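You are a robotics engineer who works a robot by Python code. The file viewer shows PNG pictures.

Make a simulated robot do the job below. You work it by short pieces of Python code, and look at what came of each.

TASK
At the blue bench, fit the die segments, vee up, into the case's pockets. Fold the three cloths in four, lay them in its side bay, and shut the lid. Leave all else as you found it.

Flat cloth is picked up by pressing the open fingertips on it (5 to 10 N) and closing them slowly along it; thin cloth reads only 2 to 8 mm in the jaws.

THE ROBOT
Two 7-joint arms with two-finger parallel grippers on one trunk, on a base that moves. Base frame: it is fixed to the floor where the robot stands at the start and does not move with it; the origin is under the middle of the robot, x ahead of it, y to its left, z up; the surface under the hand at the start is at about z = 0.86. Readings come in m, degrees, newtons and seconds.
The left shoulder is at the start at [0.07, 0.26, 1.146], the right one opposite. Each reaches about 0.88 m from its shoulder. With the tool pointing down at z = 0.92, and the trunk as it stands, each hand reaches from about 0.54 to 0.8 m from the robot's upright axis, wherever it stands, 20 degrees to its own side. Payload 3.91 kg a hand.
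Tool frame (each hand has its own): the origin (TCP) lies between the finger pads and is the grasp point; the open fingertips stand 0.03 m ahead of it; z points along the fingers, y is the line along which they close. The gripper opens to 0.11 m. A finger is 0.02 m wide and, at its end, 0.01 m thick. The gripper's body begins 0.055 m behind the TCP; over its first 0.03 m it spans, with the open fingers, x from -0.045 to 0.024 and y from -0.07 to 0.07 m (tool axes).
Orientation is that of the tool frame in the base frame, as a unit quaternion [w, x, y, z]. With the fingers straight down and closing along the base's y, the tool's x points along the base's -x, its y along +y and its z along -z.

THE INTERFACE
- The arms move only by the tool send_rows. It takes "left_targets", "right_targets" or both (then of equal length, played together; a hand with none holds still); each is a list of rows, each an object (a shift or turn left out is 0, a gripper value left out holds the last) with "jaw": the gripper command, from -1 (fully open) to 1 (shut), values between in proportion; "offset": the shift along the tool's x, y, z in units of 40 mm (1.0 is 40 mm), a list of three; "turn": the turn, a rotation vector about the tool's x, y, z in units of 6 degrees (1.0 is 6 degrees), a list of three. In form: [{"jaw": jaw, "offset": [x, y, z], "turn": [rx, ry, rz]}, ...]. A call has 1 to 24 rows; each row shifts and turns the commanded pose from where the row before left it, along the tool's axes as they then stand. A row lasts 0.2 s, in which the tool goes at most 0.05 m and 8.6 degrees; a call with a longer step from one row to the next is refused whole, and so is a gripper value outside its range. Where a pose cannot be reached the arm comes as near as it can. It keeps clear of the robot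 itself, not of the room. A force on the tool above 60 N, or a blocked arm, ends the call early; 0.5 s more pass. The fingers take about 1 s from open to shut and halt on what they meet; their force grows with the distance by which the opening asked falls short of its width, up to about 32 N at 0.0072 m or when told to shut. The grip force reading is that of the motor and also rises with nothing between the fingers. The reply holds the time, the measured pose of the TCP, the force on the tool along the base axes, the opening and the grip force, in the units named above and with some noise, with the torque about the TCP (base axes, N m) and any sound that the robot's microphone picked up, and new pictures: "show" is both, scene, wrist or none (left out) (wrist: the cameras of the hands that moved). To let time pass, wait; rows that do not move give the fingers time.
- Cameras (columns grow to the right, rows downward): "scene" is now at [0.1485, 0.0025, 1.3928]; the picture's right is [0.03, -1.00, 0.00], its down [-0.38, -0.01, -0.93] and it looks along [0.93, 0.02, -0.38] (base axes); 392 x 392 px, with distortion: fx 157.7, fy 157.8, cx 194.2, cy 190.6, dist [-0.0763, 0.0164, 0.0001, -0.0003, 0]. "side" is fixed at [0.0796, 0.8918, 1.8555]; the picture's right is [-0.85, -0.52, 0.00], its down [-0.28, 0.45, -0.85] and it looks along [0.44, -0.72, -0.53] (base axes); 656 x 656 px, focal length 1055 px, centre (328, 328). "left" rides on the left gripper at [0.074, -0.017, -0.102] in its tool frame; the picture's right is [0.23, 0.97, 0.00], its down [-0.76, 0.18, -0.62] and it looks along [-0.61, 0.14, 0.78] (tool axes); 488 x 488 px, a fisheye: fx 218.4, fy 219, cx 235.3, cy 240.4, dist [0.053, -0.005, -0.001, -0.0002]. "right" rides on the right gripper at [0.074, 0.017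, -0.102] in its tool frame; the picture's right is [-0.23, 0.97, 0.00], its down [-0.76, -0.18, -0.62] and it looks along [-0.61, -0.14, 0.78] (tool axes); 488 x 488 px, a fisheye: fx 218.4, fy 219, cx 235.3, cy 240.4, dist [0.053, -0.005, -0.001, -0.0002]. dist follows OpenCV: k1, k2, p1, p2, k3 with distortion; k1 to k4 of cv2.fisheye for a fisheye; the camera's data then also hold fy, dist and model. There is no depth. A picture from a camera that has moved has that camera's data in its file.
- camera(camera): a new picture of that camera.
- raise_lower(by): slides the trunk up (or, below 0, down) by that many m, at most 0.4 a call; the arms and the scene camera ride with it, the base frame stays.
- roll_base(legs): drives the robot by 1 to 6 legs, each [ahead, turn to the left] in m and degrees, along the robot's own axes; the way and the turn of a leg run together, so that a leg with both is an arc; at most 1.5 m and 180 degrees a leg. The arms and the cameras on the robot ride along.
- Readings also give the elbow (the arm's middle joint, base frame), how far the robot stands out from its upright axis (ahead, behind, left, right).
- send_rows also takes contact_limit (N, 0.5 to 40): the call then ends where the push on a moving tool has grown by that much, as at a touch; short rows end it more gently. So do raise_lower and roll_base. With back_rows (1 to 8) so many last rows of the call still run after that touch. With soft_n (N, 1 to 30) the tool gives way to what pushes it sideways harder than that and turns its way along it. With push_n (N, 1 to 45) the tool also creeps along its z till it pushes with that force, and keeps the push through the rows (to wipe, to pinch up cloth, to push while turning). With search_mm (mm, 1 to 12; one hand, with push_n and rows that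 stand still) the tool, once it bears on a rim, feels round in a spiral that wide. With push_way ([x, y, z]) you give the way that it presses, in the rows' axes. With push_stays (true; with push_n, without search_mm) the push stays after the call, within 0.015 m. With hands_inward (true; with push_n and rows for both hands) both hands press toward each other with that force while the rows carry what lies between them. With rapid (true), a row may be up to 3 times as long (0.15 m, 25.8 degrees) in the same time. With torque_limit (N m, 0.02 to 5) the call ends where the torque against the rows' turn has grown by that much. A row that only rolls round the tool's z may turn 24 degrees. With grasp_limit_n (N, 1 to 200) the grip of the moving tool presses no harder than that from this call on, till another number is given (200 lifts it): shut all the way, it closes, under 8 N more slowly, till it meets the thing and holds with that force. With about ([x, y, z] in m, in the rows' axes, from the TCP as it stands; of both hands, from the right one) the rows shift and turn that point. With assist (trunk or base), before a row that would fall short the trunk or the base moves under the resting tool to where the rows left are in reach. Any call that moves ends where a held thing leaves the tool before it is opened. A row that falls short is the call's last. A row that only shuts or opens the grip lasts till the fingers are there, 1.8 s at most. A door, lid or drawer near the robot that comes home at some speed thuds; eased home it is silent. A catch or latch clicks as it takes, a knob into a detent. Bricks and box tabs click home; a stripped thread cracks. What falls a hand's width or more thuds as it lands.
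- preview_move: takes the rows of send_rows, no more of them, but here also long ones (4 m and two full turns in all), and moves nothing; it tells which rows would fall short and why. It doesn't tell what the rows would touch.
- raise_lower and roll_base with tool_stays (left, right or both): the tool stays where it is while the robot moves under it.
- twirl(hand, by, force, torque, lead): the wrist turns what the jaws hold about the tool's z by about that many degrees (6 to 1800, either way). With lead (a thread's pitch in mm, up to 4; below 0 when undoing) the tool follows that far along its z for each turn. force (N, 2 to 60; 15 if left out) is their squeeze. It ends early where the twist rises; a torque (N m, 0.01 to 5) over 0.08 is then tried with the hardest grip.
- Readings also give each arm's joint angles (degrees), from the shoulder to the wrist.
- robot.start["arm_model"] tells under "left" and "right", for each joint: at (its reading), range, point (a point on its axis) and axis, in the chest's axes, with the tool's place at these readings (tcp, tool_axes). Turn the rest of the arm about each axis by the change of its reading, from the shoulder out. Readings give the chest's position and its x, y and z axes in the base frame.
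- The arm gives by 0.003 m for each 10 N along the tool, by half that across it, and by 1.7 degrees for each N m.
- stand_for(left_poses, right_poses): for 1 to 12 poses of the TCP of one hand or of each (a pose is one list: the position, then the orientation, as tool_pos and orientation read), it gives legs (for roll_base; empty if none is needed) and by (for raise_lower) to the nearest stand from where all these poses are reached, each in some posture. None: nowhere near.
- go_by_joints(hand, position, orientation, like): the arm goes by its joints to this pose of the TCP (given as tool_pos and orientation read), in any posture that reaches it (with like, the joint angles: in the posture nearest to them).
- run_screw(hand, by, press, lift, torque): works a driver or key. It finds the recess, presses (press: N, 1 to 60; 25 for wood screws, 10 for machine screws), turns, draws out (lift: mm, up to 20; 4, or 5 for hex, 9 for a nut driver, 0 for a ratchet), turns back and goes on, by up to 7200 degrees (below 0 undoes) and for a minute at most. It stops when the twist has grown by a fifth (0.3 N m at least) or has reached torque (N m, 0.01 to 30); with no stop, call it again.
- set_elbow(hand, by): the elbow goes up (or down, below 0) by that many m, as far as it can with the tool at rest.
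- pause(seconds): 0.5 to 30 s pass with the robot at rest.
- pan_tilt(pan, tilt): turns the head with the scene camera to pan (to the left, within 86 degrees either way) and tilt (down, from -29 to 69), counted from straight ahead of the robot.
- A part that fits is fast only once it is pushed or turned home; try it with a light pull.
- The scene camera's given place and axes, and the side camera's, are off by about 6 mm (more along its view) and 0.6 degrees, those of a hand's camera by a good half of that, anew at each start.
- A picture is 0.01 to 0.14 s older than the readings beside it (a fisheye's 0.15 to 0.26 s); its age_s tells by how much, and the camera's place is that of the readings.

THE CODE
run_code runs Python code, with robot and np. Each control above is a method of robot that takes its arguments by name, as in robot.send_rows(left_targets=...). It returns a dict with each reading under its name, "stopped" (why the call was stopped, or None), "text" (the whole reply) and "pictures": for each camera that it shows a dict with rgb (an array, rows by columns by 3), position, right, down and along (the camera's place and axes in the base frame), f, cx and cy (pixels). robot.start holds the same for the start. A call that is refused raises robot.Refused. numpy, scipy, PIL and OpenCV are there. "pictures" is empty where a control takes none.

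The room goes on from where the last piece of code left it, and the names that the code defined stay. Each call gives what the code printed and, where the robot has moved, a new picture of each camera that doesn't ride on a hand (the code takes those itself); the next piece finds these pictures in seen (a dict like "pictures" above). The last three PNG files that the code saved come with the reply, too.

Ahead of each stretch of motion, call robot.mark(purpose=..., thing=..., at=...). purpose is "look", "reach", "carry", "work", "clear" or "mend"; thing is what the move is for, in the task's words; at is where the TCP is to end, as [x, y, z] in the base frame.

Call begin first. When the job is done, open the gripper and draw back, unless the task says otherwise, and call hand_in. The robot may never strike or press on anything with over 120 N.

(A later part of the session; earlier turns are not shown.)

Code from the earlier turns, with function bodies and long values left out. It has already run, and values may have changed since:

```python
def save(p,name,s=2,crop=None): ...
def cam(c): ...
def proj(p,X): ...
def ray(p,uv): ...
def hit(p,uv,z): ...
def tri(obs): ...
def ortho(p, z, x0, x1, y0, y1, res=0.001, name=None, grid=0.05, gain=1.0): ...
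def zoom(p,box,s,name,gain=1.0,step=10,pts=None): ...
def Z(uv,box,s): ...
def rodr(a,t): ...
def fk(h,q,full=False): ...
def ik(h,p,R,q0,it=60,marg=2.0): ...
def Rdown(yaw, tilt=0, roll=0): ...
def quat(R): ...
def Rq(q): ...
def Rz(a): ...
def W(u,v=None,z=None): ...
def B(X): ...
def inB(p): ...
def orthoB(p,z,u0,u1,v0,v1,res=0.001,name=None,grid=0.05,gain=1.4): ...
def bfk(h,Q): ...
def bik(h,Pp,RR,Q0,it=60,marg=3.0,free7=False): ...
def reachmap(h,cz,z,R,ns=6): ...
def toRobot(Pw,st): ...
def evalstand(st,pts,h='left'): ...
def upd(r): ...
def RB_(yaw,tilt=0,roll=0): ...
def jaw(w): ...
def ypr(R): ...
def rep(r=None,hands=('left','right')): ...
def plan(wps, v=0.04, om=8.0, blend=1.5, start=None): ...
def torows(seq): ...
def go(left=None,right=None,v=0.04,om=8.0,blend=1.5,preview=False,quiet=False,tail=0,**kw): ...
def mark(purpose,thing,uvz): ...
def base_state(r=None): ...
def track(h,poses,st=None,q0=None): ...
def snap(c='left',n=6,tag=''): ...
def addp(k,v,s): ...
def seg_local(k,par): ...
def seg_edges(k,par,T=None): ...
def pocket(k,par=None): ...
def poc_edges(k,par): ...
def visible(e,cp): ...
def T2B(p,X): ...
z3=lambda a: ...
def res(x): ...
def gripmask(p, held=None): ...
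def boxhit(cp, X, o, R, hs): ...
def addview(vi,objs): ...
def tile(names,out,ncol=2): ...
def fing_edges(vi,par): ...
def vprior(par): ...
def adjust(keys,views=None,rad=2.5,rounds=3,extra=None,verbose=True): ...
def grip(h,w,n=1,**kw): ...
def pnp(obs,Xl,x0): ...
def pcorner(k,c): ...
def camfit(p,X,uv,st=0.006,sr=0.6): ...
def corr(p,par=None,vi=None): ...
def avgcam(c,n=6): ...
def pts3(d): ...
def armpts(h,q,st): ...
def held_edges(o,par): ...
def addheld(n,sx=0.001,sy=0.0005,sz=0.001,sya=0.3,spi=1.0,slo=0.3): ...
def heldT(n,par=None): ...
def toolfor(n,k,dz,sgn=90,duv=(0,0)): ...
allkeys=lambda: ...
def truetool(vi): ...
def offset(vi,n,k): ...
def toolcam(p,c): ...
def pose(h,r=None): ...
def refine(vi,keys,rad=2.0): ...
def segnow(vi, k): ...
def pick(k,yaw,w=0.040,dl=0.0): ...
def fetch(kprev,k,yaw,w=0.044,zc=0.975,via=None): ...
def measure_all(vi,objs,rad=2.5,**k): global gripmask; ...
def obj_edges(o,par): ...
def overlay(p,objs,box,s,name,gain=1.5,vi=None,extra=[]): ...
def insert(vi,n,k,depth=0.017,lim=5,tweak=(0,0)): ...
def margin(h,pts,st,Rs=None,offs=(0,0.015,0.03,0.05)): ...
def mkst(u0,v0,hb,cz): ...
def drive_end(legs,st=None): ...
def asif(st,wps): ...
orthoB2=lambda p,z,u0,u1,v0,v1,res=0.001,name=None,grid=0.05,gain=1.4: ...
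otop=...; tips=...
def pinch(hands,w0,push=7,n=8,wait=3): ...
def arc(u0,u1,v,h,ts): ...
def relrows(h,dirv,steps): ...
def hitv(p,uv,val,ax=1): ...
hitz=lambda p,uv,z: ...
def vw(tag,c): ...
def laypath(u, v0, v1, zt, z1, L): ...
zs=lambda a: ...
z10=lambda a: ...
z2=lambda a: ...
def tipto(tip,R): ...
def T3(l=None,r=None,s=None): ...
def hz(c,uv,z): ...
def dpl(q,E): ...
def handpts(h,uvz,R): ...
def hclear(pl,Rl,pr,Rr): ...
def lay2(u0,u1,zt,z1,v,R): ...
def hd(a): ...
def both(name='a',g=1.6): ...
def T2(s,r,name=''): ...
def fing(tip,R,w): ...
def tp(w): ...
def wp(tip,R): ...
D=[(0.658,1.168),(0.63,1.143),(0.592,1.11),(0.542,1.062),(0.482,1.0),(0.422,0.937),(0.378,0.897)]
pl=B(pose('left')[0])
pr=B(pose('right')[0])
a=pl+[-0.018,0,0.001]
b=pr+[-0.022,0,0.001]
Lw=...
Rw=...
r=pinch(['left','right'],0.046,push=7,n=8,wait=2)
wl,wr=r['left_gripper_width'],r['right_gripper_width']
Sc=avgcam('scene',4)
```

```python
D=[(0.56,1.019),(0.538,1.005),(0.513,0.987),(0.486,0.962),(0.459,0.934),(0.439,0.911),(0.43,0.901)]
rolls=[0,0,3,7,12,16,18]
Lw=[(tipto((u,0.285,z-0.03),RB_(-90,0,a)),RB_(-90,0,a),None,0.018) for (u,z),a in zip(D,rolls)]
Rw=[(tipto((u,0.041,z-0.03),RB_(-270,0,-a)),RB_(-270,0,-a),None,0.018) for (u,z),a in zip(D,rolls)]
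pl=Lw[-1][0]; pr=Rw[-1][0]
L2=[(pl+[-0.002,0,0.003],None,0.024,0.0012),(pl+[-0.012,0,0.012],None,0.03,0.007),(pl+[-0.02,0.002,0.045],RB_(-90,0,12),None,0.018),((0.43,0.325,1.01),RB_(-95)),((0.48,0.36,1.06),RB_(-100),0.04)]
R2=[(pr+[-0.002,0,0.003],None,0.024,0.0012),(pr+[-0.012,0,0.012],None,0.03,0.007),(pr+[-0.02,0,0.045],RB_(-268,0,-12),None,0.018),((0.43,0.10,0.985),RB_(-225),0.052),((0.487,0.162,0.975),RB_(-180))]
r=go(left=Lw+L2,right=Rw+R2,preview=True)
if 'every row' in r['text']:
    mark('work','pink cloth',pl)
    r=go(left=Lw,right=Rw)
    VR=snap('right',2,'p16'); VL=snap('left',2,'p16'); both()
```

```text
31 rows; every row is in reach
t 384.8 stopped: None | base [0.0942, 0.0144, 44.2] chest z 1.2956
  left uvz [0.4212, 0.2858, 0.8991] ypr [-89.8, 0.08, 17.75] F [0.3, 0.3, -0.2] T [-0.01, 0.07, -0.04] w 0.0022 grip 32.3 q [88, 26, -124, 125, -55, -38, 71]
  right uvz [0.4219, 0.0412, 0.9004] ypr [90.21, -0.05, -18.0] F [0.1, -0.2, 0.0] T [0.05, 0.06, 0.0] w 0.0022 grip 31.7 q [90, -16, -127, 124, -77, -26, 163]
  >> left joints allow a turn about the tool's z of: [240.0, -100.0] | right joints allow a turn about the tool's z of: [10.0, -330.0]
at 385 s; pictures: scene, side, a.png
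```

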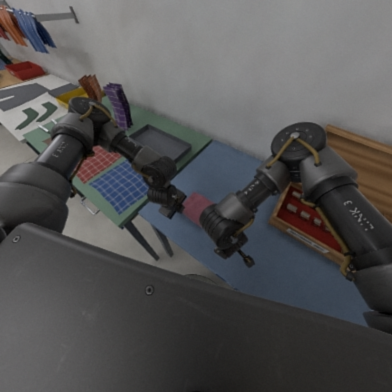

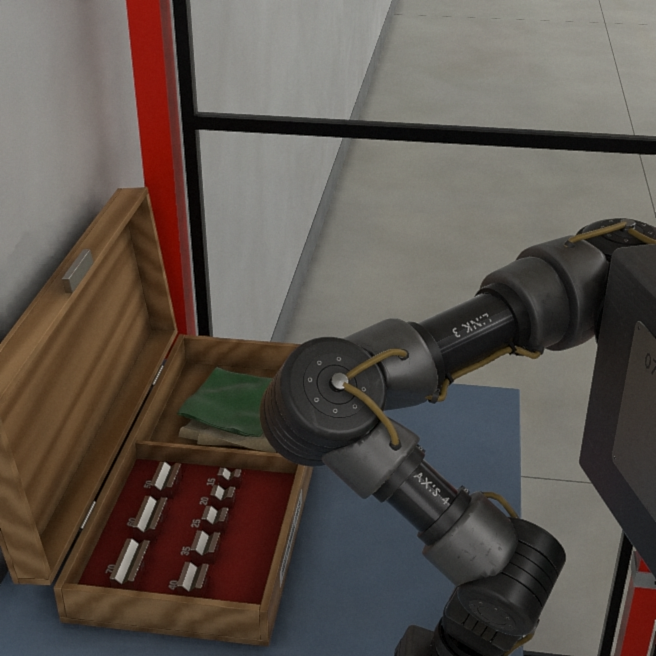

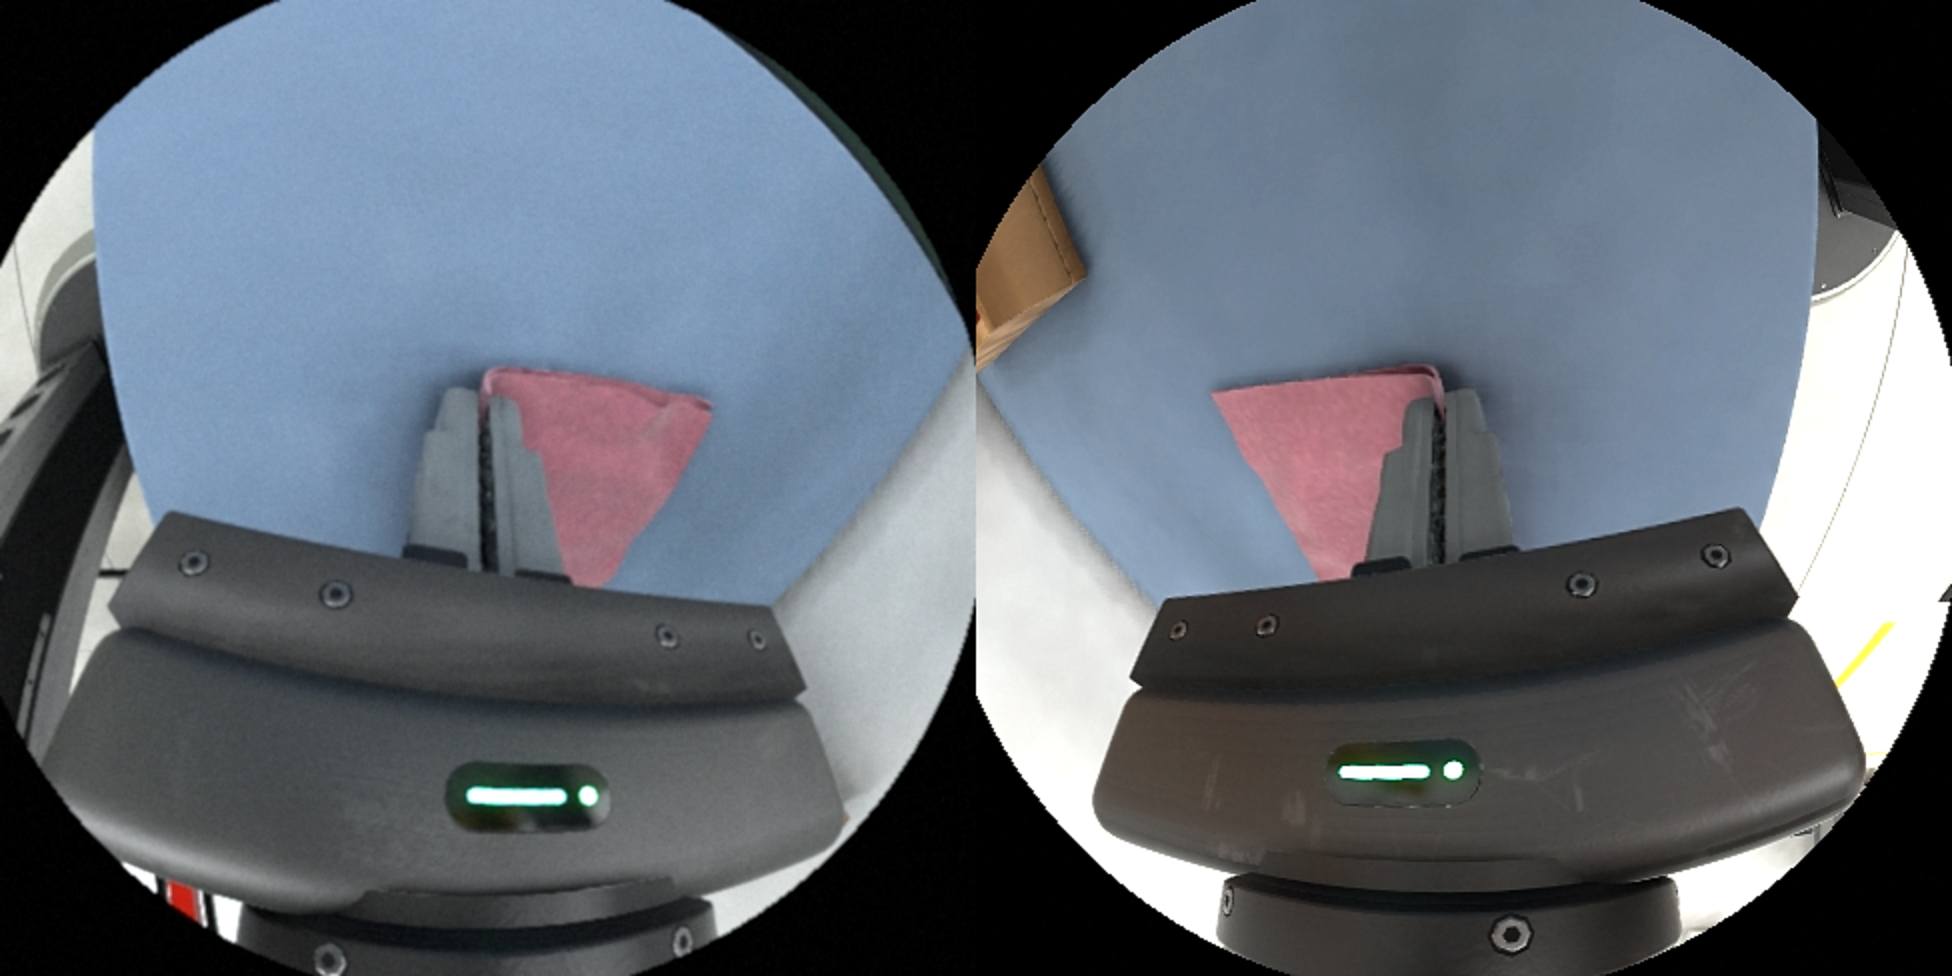

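```python
R2[2]=(pr+[-0.018,0,0.045],RB_(-260,0,-10),None,0.018)
r=go(left=L2,right=R2,v=0.035,preview=True)
if 'every row' in r['text']:
    mark('reach','pink cloth',(0.487,0.162,0.894))
    go(left=L2,right=R2,v=0.035)
    Sc=avgcam('scene',4); VR=snap('right',5,'p17'); VL=snap('left',5,'p17')
    both(); otop(VL,0.864,(0.49,0.163),0.16,'t1',res=0.0004,gain=1.6,polys=tips(VR)); otop(VR,0.864,(0.49,0.163),0.16,'t2',res=0.0004,gain=1.6,polys=tips(VR)); tile(['t1','t2'],'b')
```

```text
19 rows; every row is in reach
t 389.5 stopped: None | base [0.0942, 0.0144, 44.2] chest z 1.2947
  left uvz [0.4804, 0.3595, 1.0609] ypr [-100.16, -0.23, 0.11] F [0.2, 0.0, -0.3] T [0.02, 0.04, -0.01] w 0.0403 grip 0.1 q [112, 28, -119, 110, -67, 12, 48]
  right uvz [0.4879, 0.1628, 0.976] ypr [179.98, -0.49, -0.14] F [-0.2, -0.0, -0.1] T [0.02, -0.03, -0.01] w 0.0524 grip 0.0 q [101, -8, -117, 97, -61, 7, 36]
  >> left joints allow a turn about the tool's z of: [220.0, -120.0] | right joints allow a turn about the tool's z of: [140.0, -200.0]
at 389 s; pictures: scene, side, a.png, b.png
```

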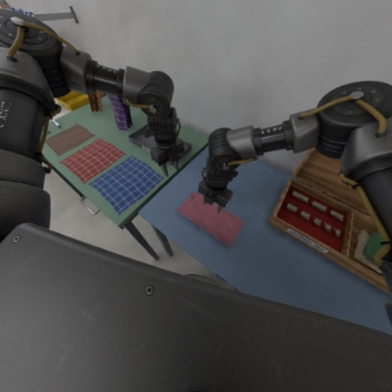

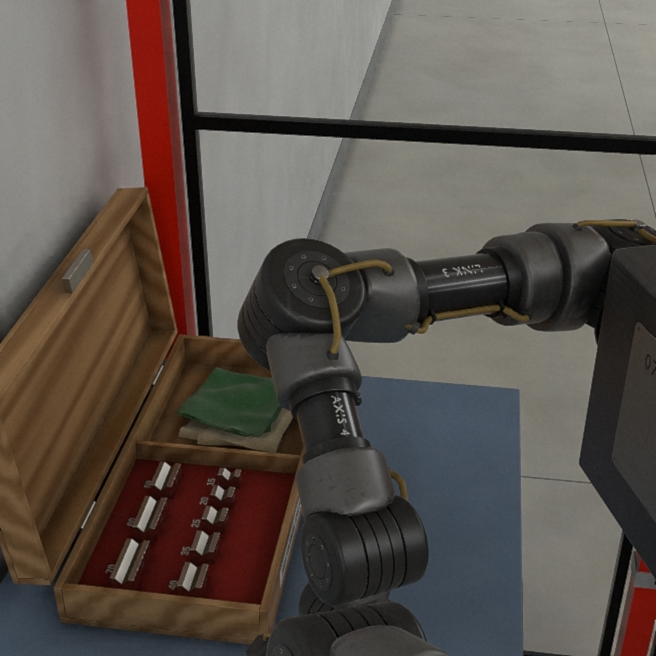

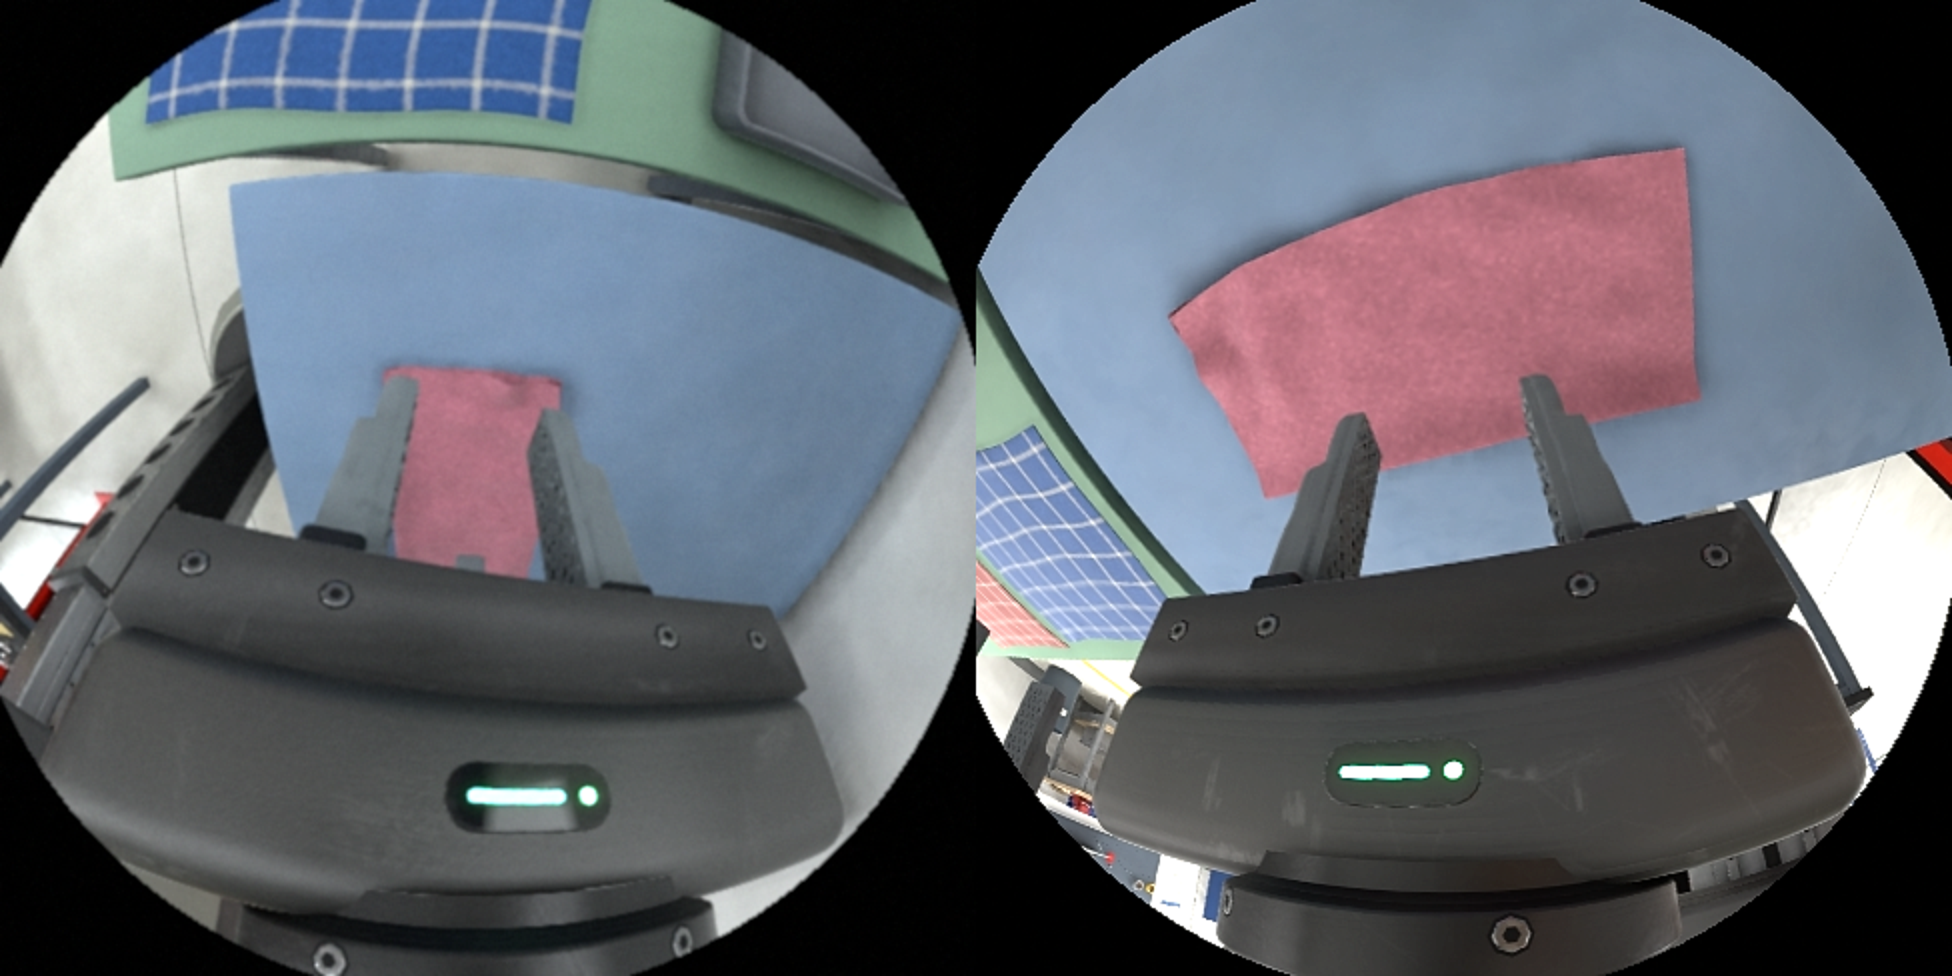

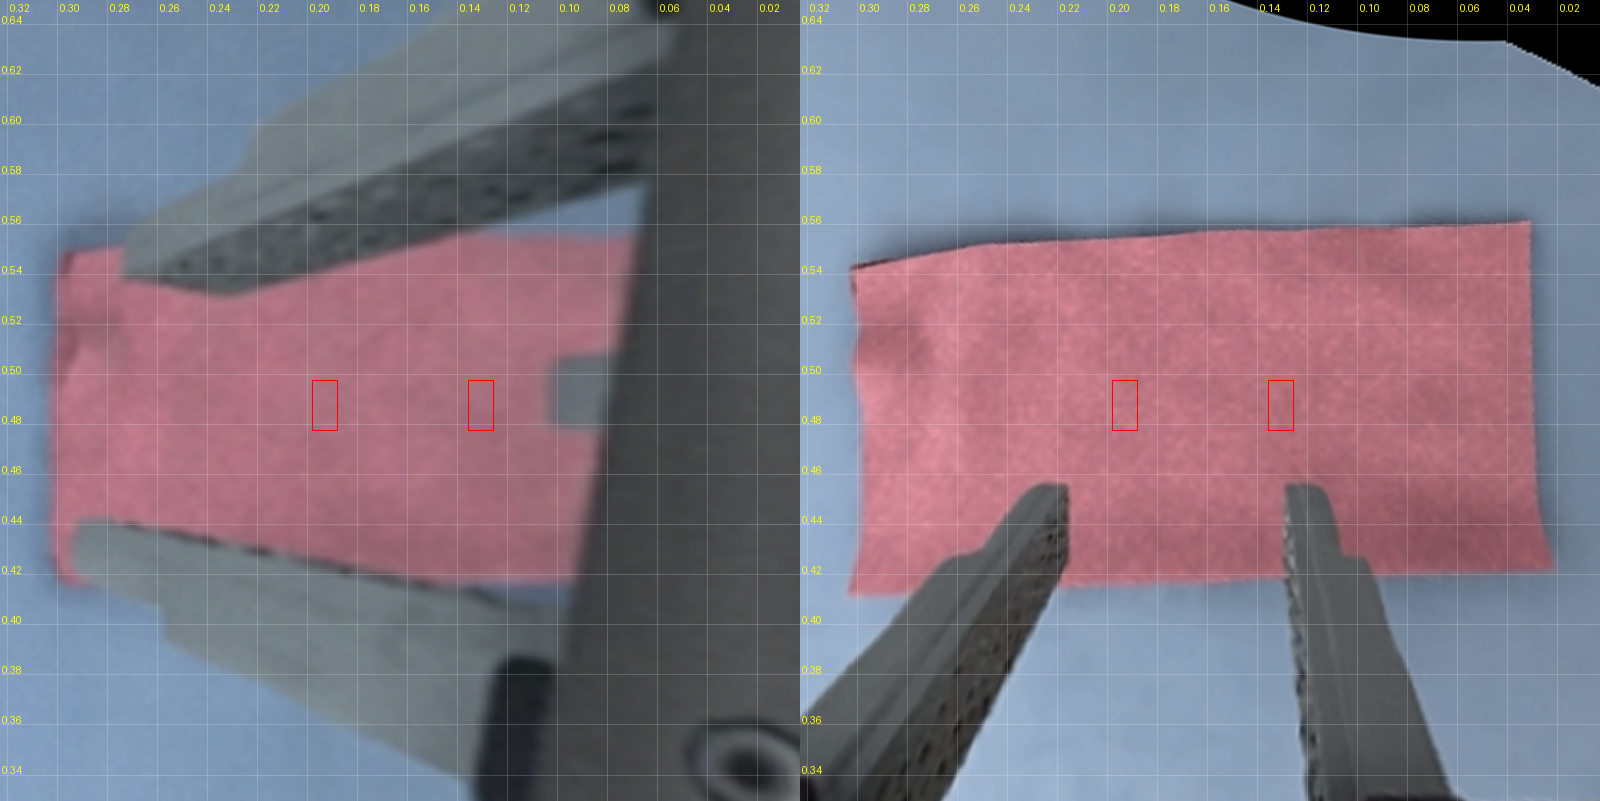

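```python
S=avgcam('side',4); cs=corr(S); c29=corr(vw('g29','right'))
for nm,s,r_ in [('far left',(238,665),(312,228)),('far right',(433,437),(680,187)),('near right',(815,517),(703,520)),('near left',(657,780),(386,530)),('y near left',(735,850),(395,590))]:
    X,e=tri([(cs,Z(s,(130,280),5)),(c29,Z(r_,(20,20),3))]); print(nm,X.round(3),e)
Rb=RB_(-180); u=0.728
carry=[((0.488,0.165,0.905),RB_(-178),0.0,0.007),((0.488,0.165,0.95),RB_(-178),None,0.02),((0.495,0.145,1.07),Rb,None,0.03),((0.60,-0.10,1.11),Rb),((0.70,-0.38,1.115),Rb),((u,-0.56,1.09),Rb,None,0.03)]
lay=[((u,-0.575,1.068),Rb),((u,-0.55,1.05),Rb),((u,-0.50,1.015),Rb),((u,-0.445,0.96),Rb),((u,-0.425,0.935),Rb)]
r=go(right=[((0.488,0.165,0.897),RB_(-178))]+carry+lay,preview=True)
```

```text
far left [ 0.829 -0.452  0.896] [array([1.7, 0.2]), array([-1.2, -1.8])]
far right [ 0.8   -0.581  0.897] [array([ 1.1, -0.1]), array([-0.8, -1.4])]
near right [ 0.671 -0.562  0.893] [array([ 1.1, -0.7]), array([-0.9, -1.2])]
near left [ 0.697 -0.426  0.887] [array([-0.5,  0.1]), array([0.4, 0.5])]
y near left [ 0.667 -0.41   0.879] [array([ 2.1, -0.8]), array([-1.4, -1.7])]
37 rows; every row is in reach
at 389 s; pictures: scene, side
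```

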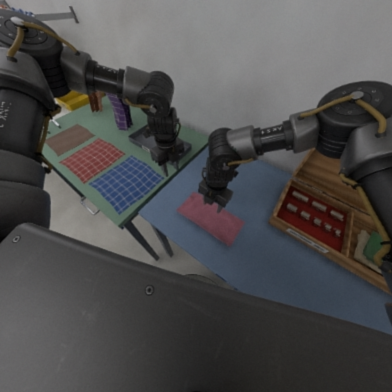

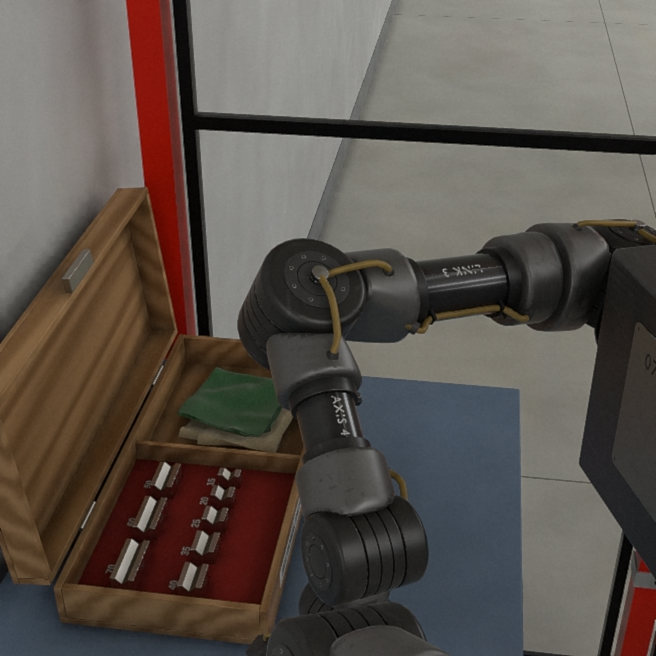

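```python
mark('reach','pink cloth',(0.488,0.165,0.893))
go(right=[((0.488,0.1645,0.915),RB_(-178),0.052),((0.488,0.1645,0.897),None,None,0.01)],v=0.03)
r=pinch(['right'],0.052,push=7,n=9,wait=2)
VR=snap('right',1,'p18'); zoom(VR,(40,50,440,300),3,'a',gain=1.5)
if 0.002<r['right_gripper_width']<0.014:
    mark('carry','pink cloth',(u,-0.43,0.935))
    go(right=carry,v=0.035)
    for i in range(2): robot.camera(camera='left')
    S=avgcam('side',4); VR=snap('right',4,'p19')
    zoom(VR,(40,20,440,300),3,'b',gain=1.6); zoom(S,(130,230,360,480),5,'c',gain=2.0)
```

```text
t 391.0 stopped: None | base [0.0942, 0.0144, 44.2] chest z 1.292
  right uvz [0.4882, 0.1659, 0.8976] ypr [-178.26, 0.22, -0.05] F [0.2, -0.3, -0.5] T [0.06, 0.02, 0.0] w 0.0524 grip 0.1 q [93, -11, -123, 90, -56, 3, 31]
  >> right joints allow a turn about the tool's z of: [150.0, -210.0]
t 395.8 stopped: None | base [0.0942, 0.0144, 44.2] chest z 1.2921
  right uvz [0.488, 0.166, 0.8917] ypr [-178.13, 0.2, -0.16] F [0.3, -0.6, 7.0] T [0.02, 0.01, 0.0] w 0.0022 grip 32.2 q [92, -11, -124, 89, -56, 2, 30]
  >> right joints allow a turn about the tool's z of: [150.0, -210.0]
t 403.7 stopped: None | base [0.0942, 0.0144, 44.2] chest z 1.2994
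  right uvz [0.7279, -0.5607, 1.0856] ypr [179.99, 0.29, -0.29] F [0.5, -0.1, -0.5] T [0.03, 0.07, 0.02] w 0.0022 grip 32.1 q [132, 71, -147, 62, -81, 19, -82]
  >> right joints allow a turn about the tool's z of: [250.0, -90.0]
at 406 s; pictures: scene, side, a.png, b.png, c.png
```

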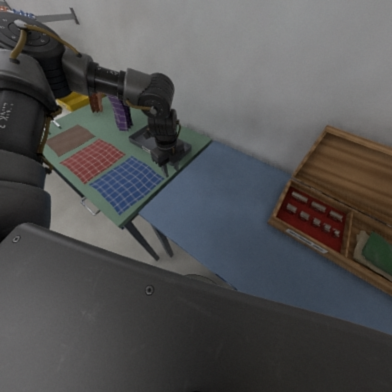

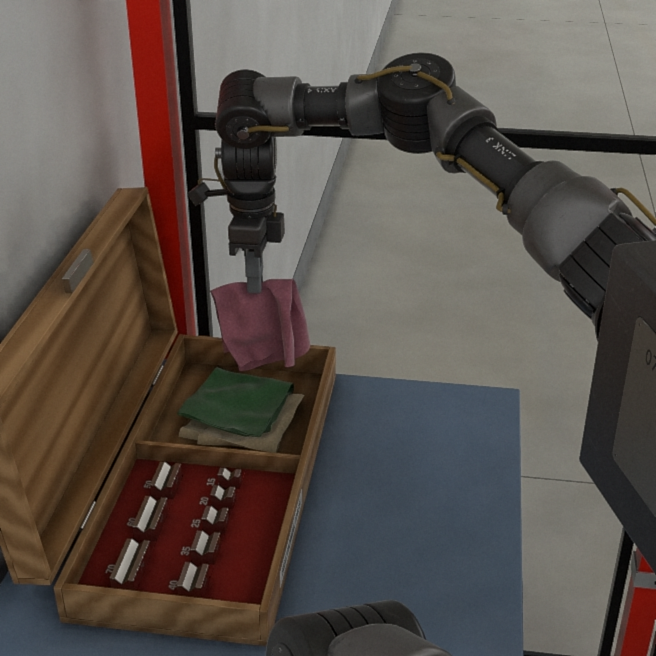

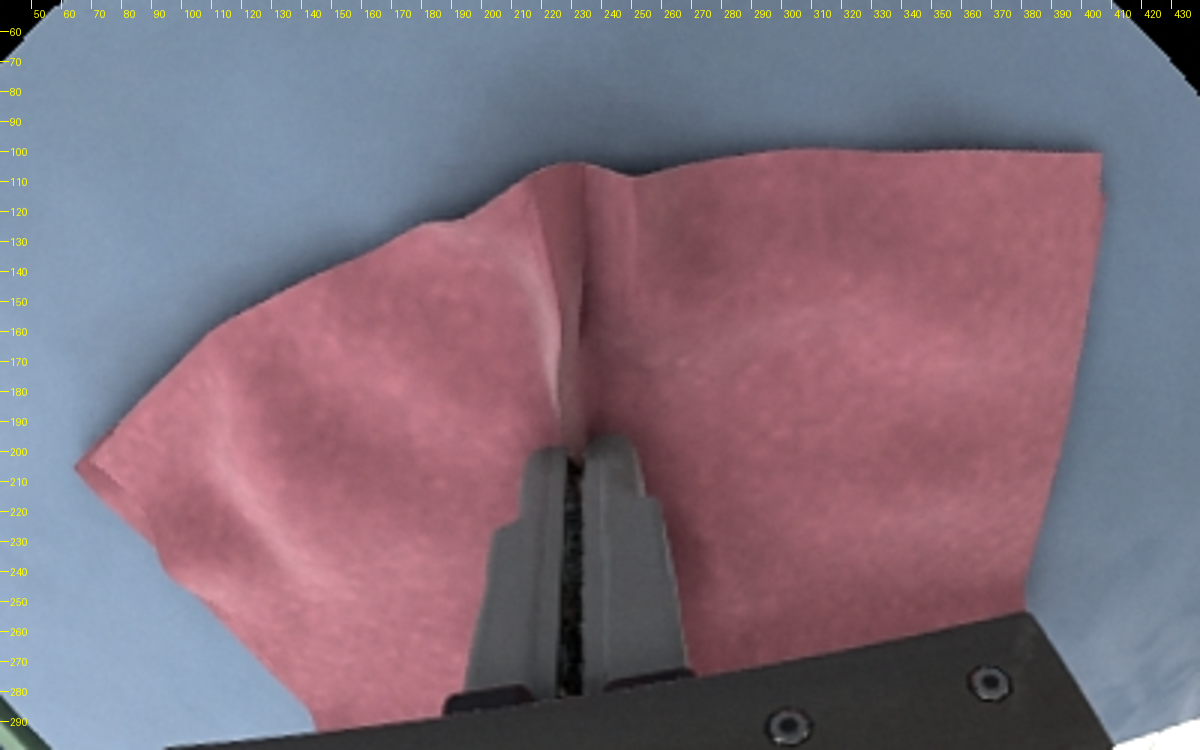

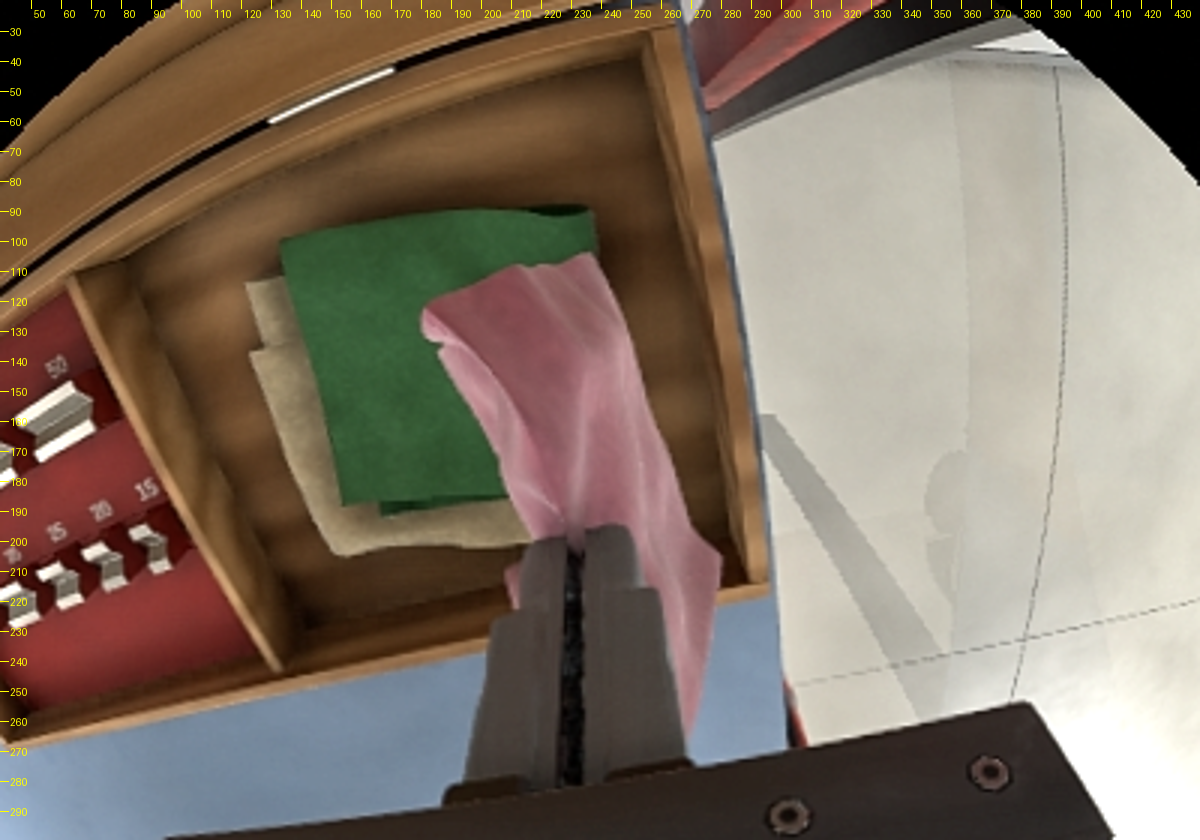

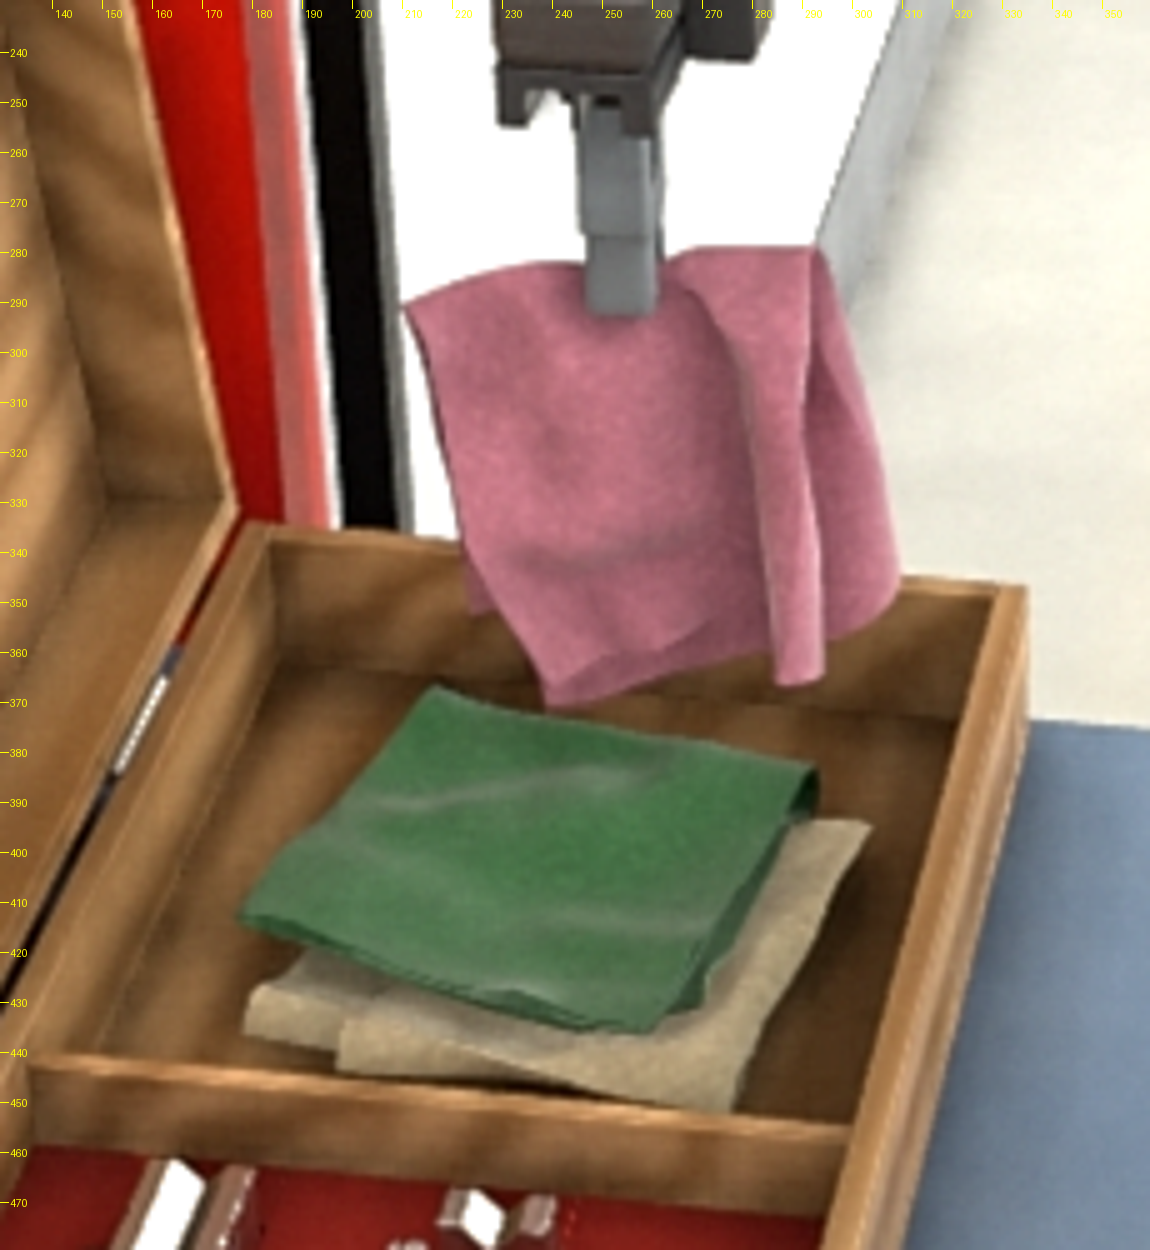

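```python
S=avgcam('side',10); VR=snap('right',8,'p20')
zoom(S,(200,265,325,380),10,'a',gain=2.4); zoom(VR,(165,95,295,290),6,'b',gain=1.6)
```

```text
at 406 s; pictures: a.png, b.png
```

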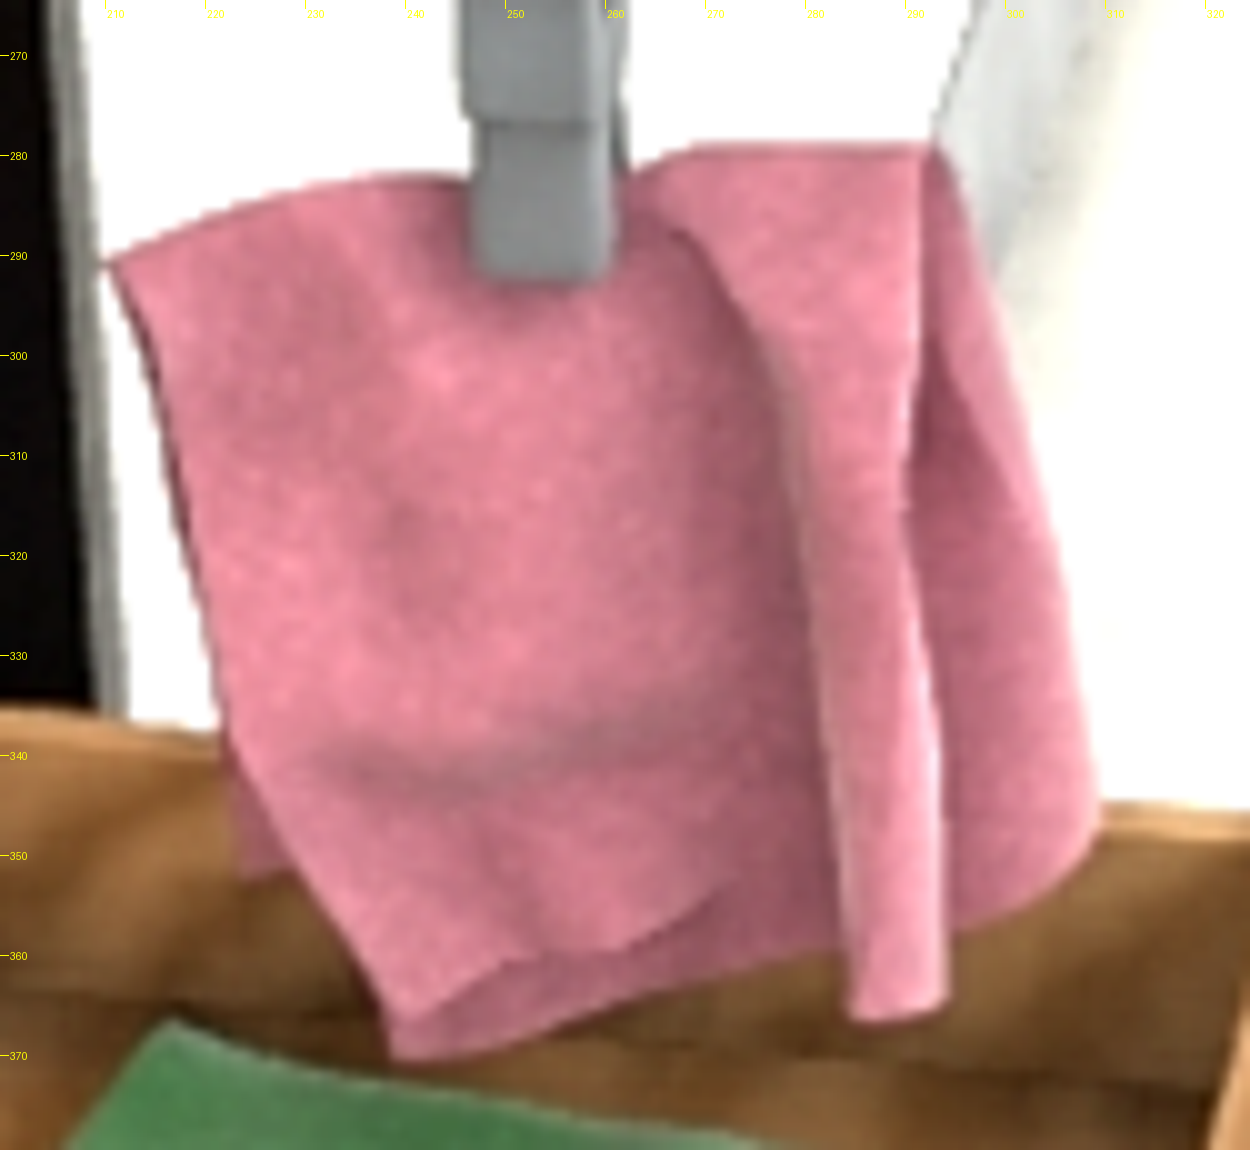

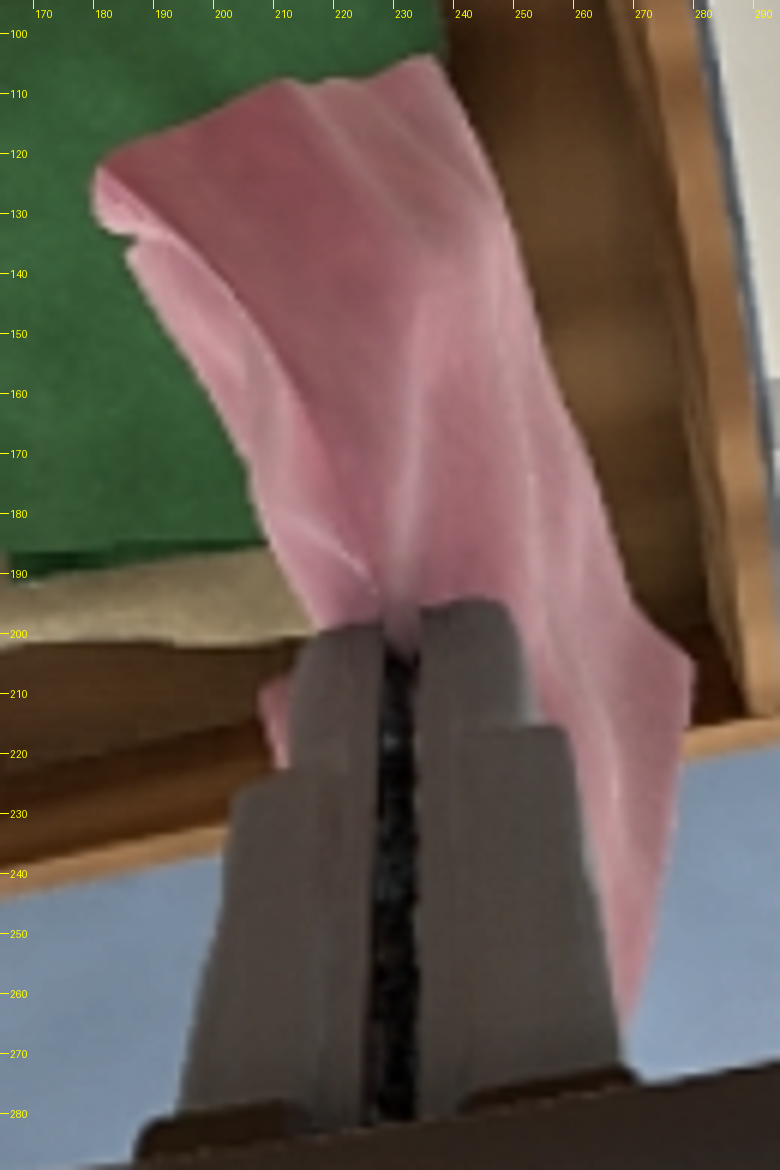

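```python
u=0.748
lay=[((0.742,-0.44,1.088),Rb,None,0.03),((u,-0.402,1.075),Rb),((u,-0.41,1.053),Rb),((u,-0.431,1.039),Rb),((u,-0.459,1.018),Rb),((u,-0.489,0.99),Rb),((u,-0.515,0.962),Rb),((u,-0.53,0.944),Rb)]
r=go(right=lay,preview=True)
if 'every row' in r['text']:
    mark('carry','pink cloth',lay[-1][0])
    go(right=lay,v=0.016)
    S=avgcam('side',4); VR=snap('right',4,'p21')
    zoom(VR,(20,20,440,300),3,'a',gain=1.6); zoom(S,(130,280,360,500),5,'b',gain=2.0)
```

```text
12 rows; every row is in reach
t 410.1 stopped: None | base [0.0942, 0.0144, 44.2] chest z 1.2982
  right uvz [0.7487, -0.5288, 0.9445] ypr [179.98, -0.18, -0.31] F [0.1, -0.1, -0.2] T [0.03, 0.02, 0.02] w 0.0024 grip 33.0 q [96, 69, -126, 60, -64, 17, -75]
  >> right joints allow a turn about the tool's z of: [260.0, -100.0]
at 410 s; pictures: scene, side, a.png, b.png
```

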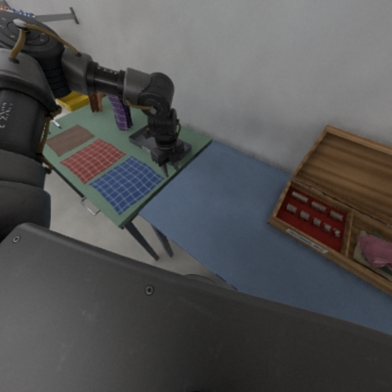

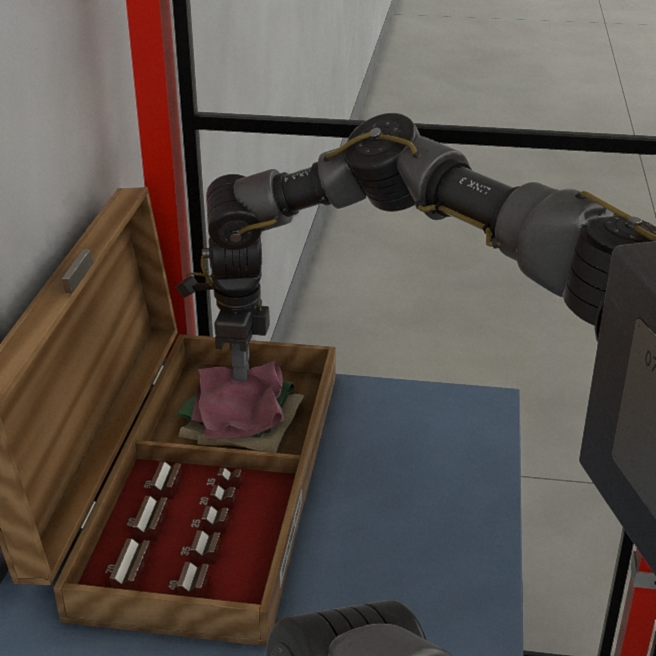

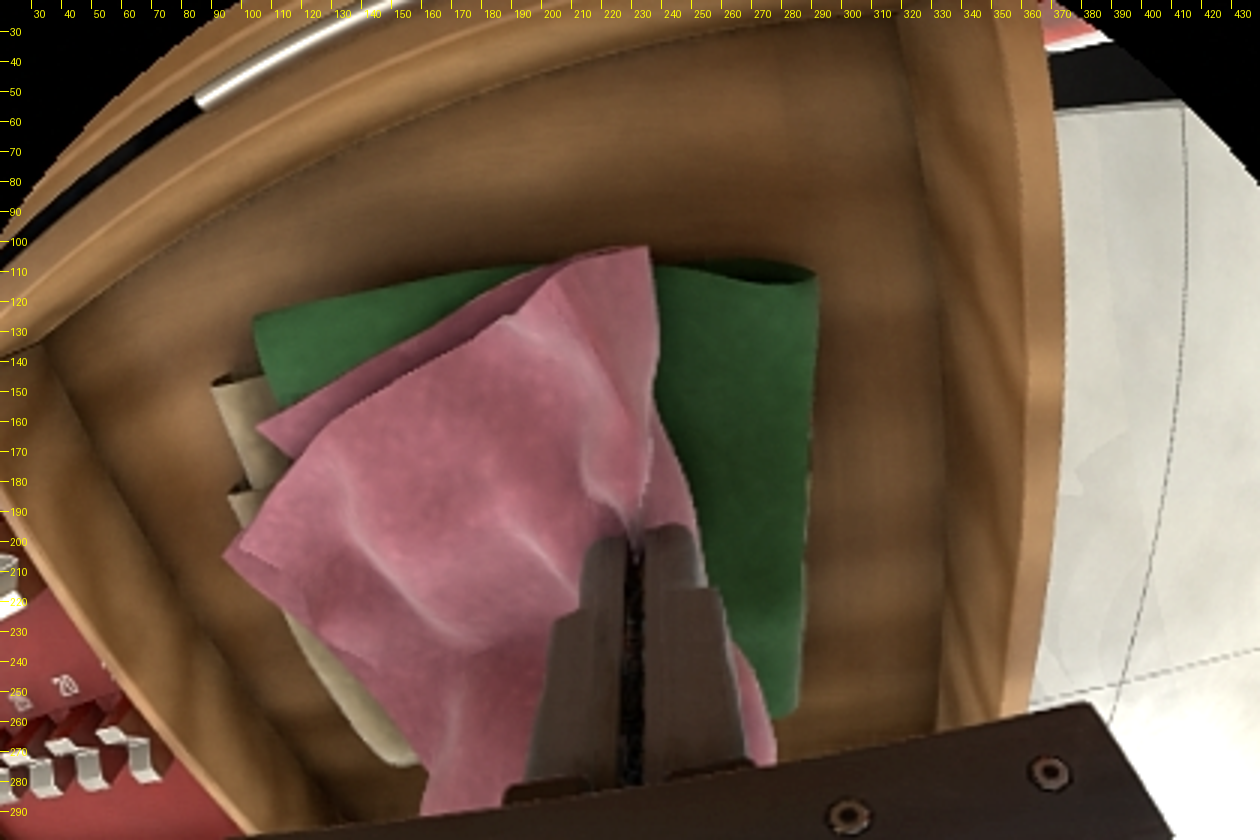

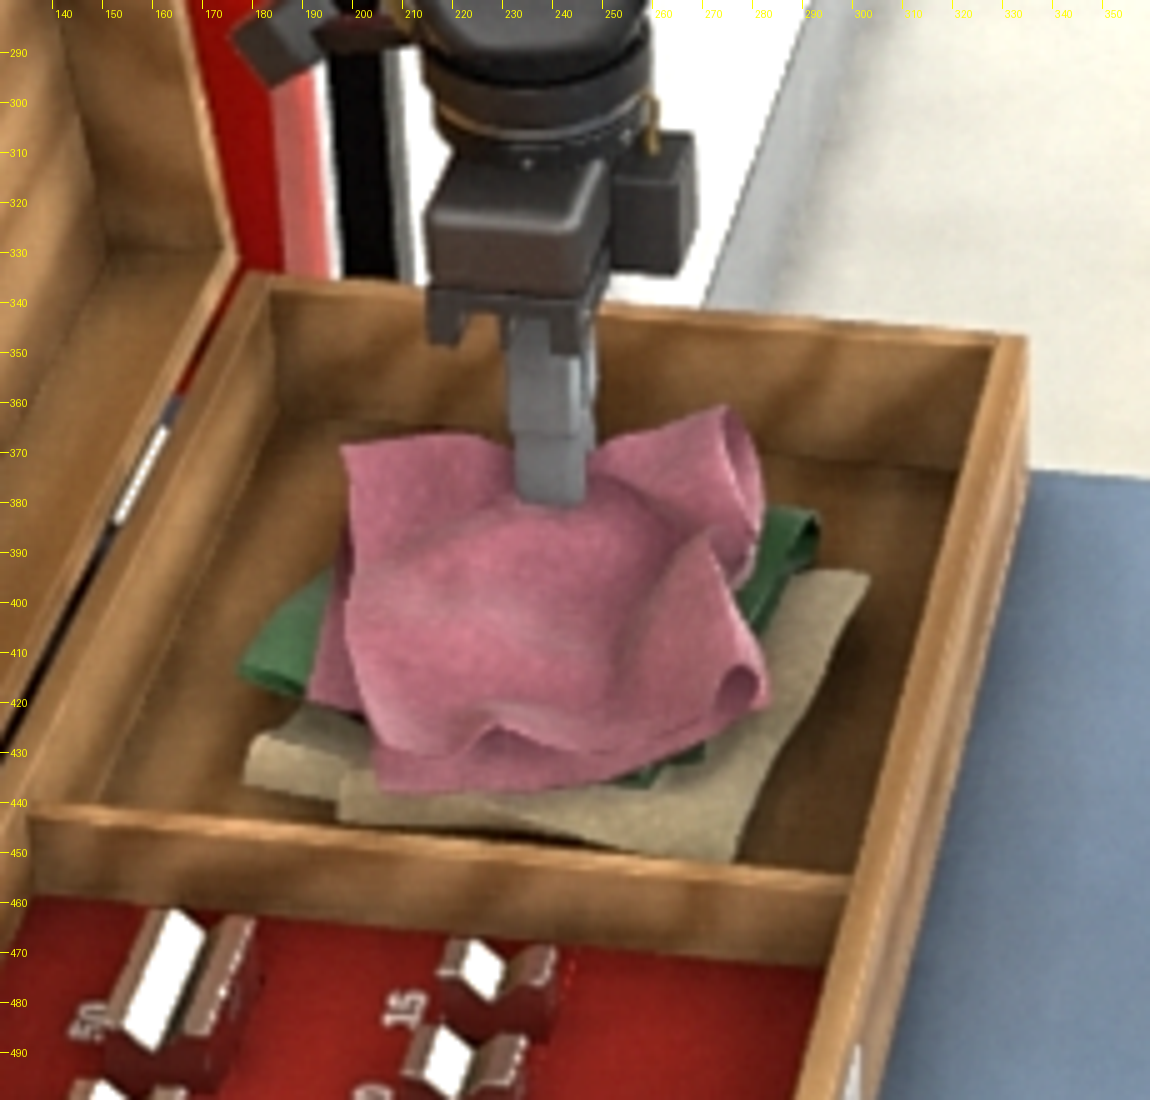

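```python
Rt=RB_(-180,0,-15); u=0.745
a=tipto((u,-0.553,0.904),Rt)
w=[(a,Rt,None,0.008),(a+[0,-0.001,0.002],None,0.022,0.001),(a+[0,-0.01,0.007],None,0.032,0.006),(a+[0,-0.018,0.018],None,None,0.008),(a+[0,-0.018,0.05],RB_(-180,0,-7),None,0.018),((0.725,-0.53,1.04),Rb,None,0.03)]
r=go(right=w,preview=True)
if 'every row' in r['text']:
    mark('clear','pink cloth',w[-1][0])
    go(right=w,om=5)
    S=avgcam('side',6); VR=snap('right',5,'p22')
    zoom(VR,(60,50,330,260),5,'a',gain=1.6); zoom(S,(160,340,330,465),8,'b',gain=2.0)
```

```text
16 rows; every row is in reach
t 413.8 stopped: None | base [0.0942, 0.0144, 44.2] chest z 1.2997
  right uvz [0.7259, -0.5292, 1.0416] ypr [179.99, -0.2, 0.16] F [0.0, 0.1, -0.2] T [0.01, 0.01, -0.02] w 0.0323 grip 0.1 q [113, 76, -122, 69, -83, 8, -77]
  >> right joints allow a turn about the tool's z of: [250.0, -100.0]
at 414 s; pictures: scene, side, a.png, b.png
```

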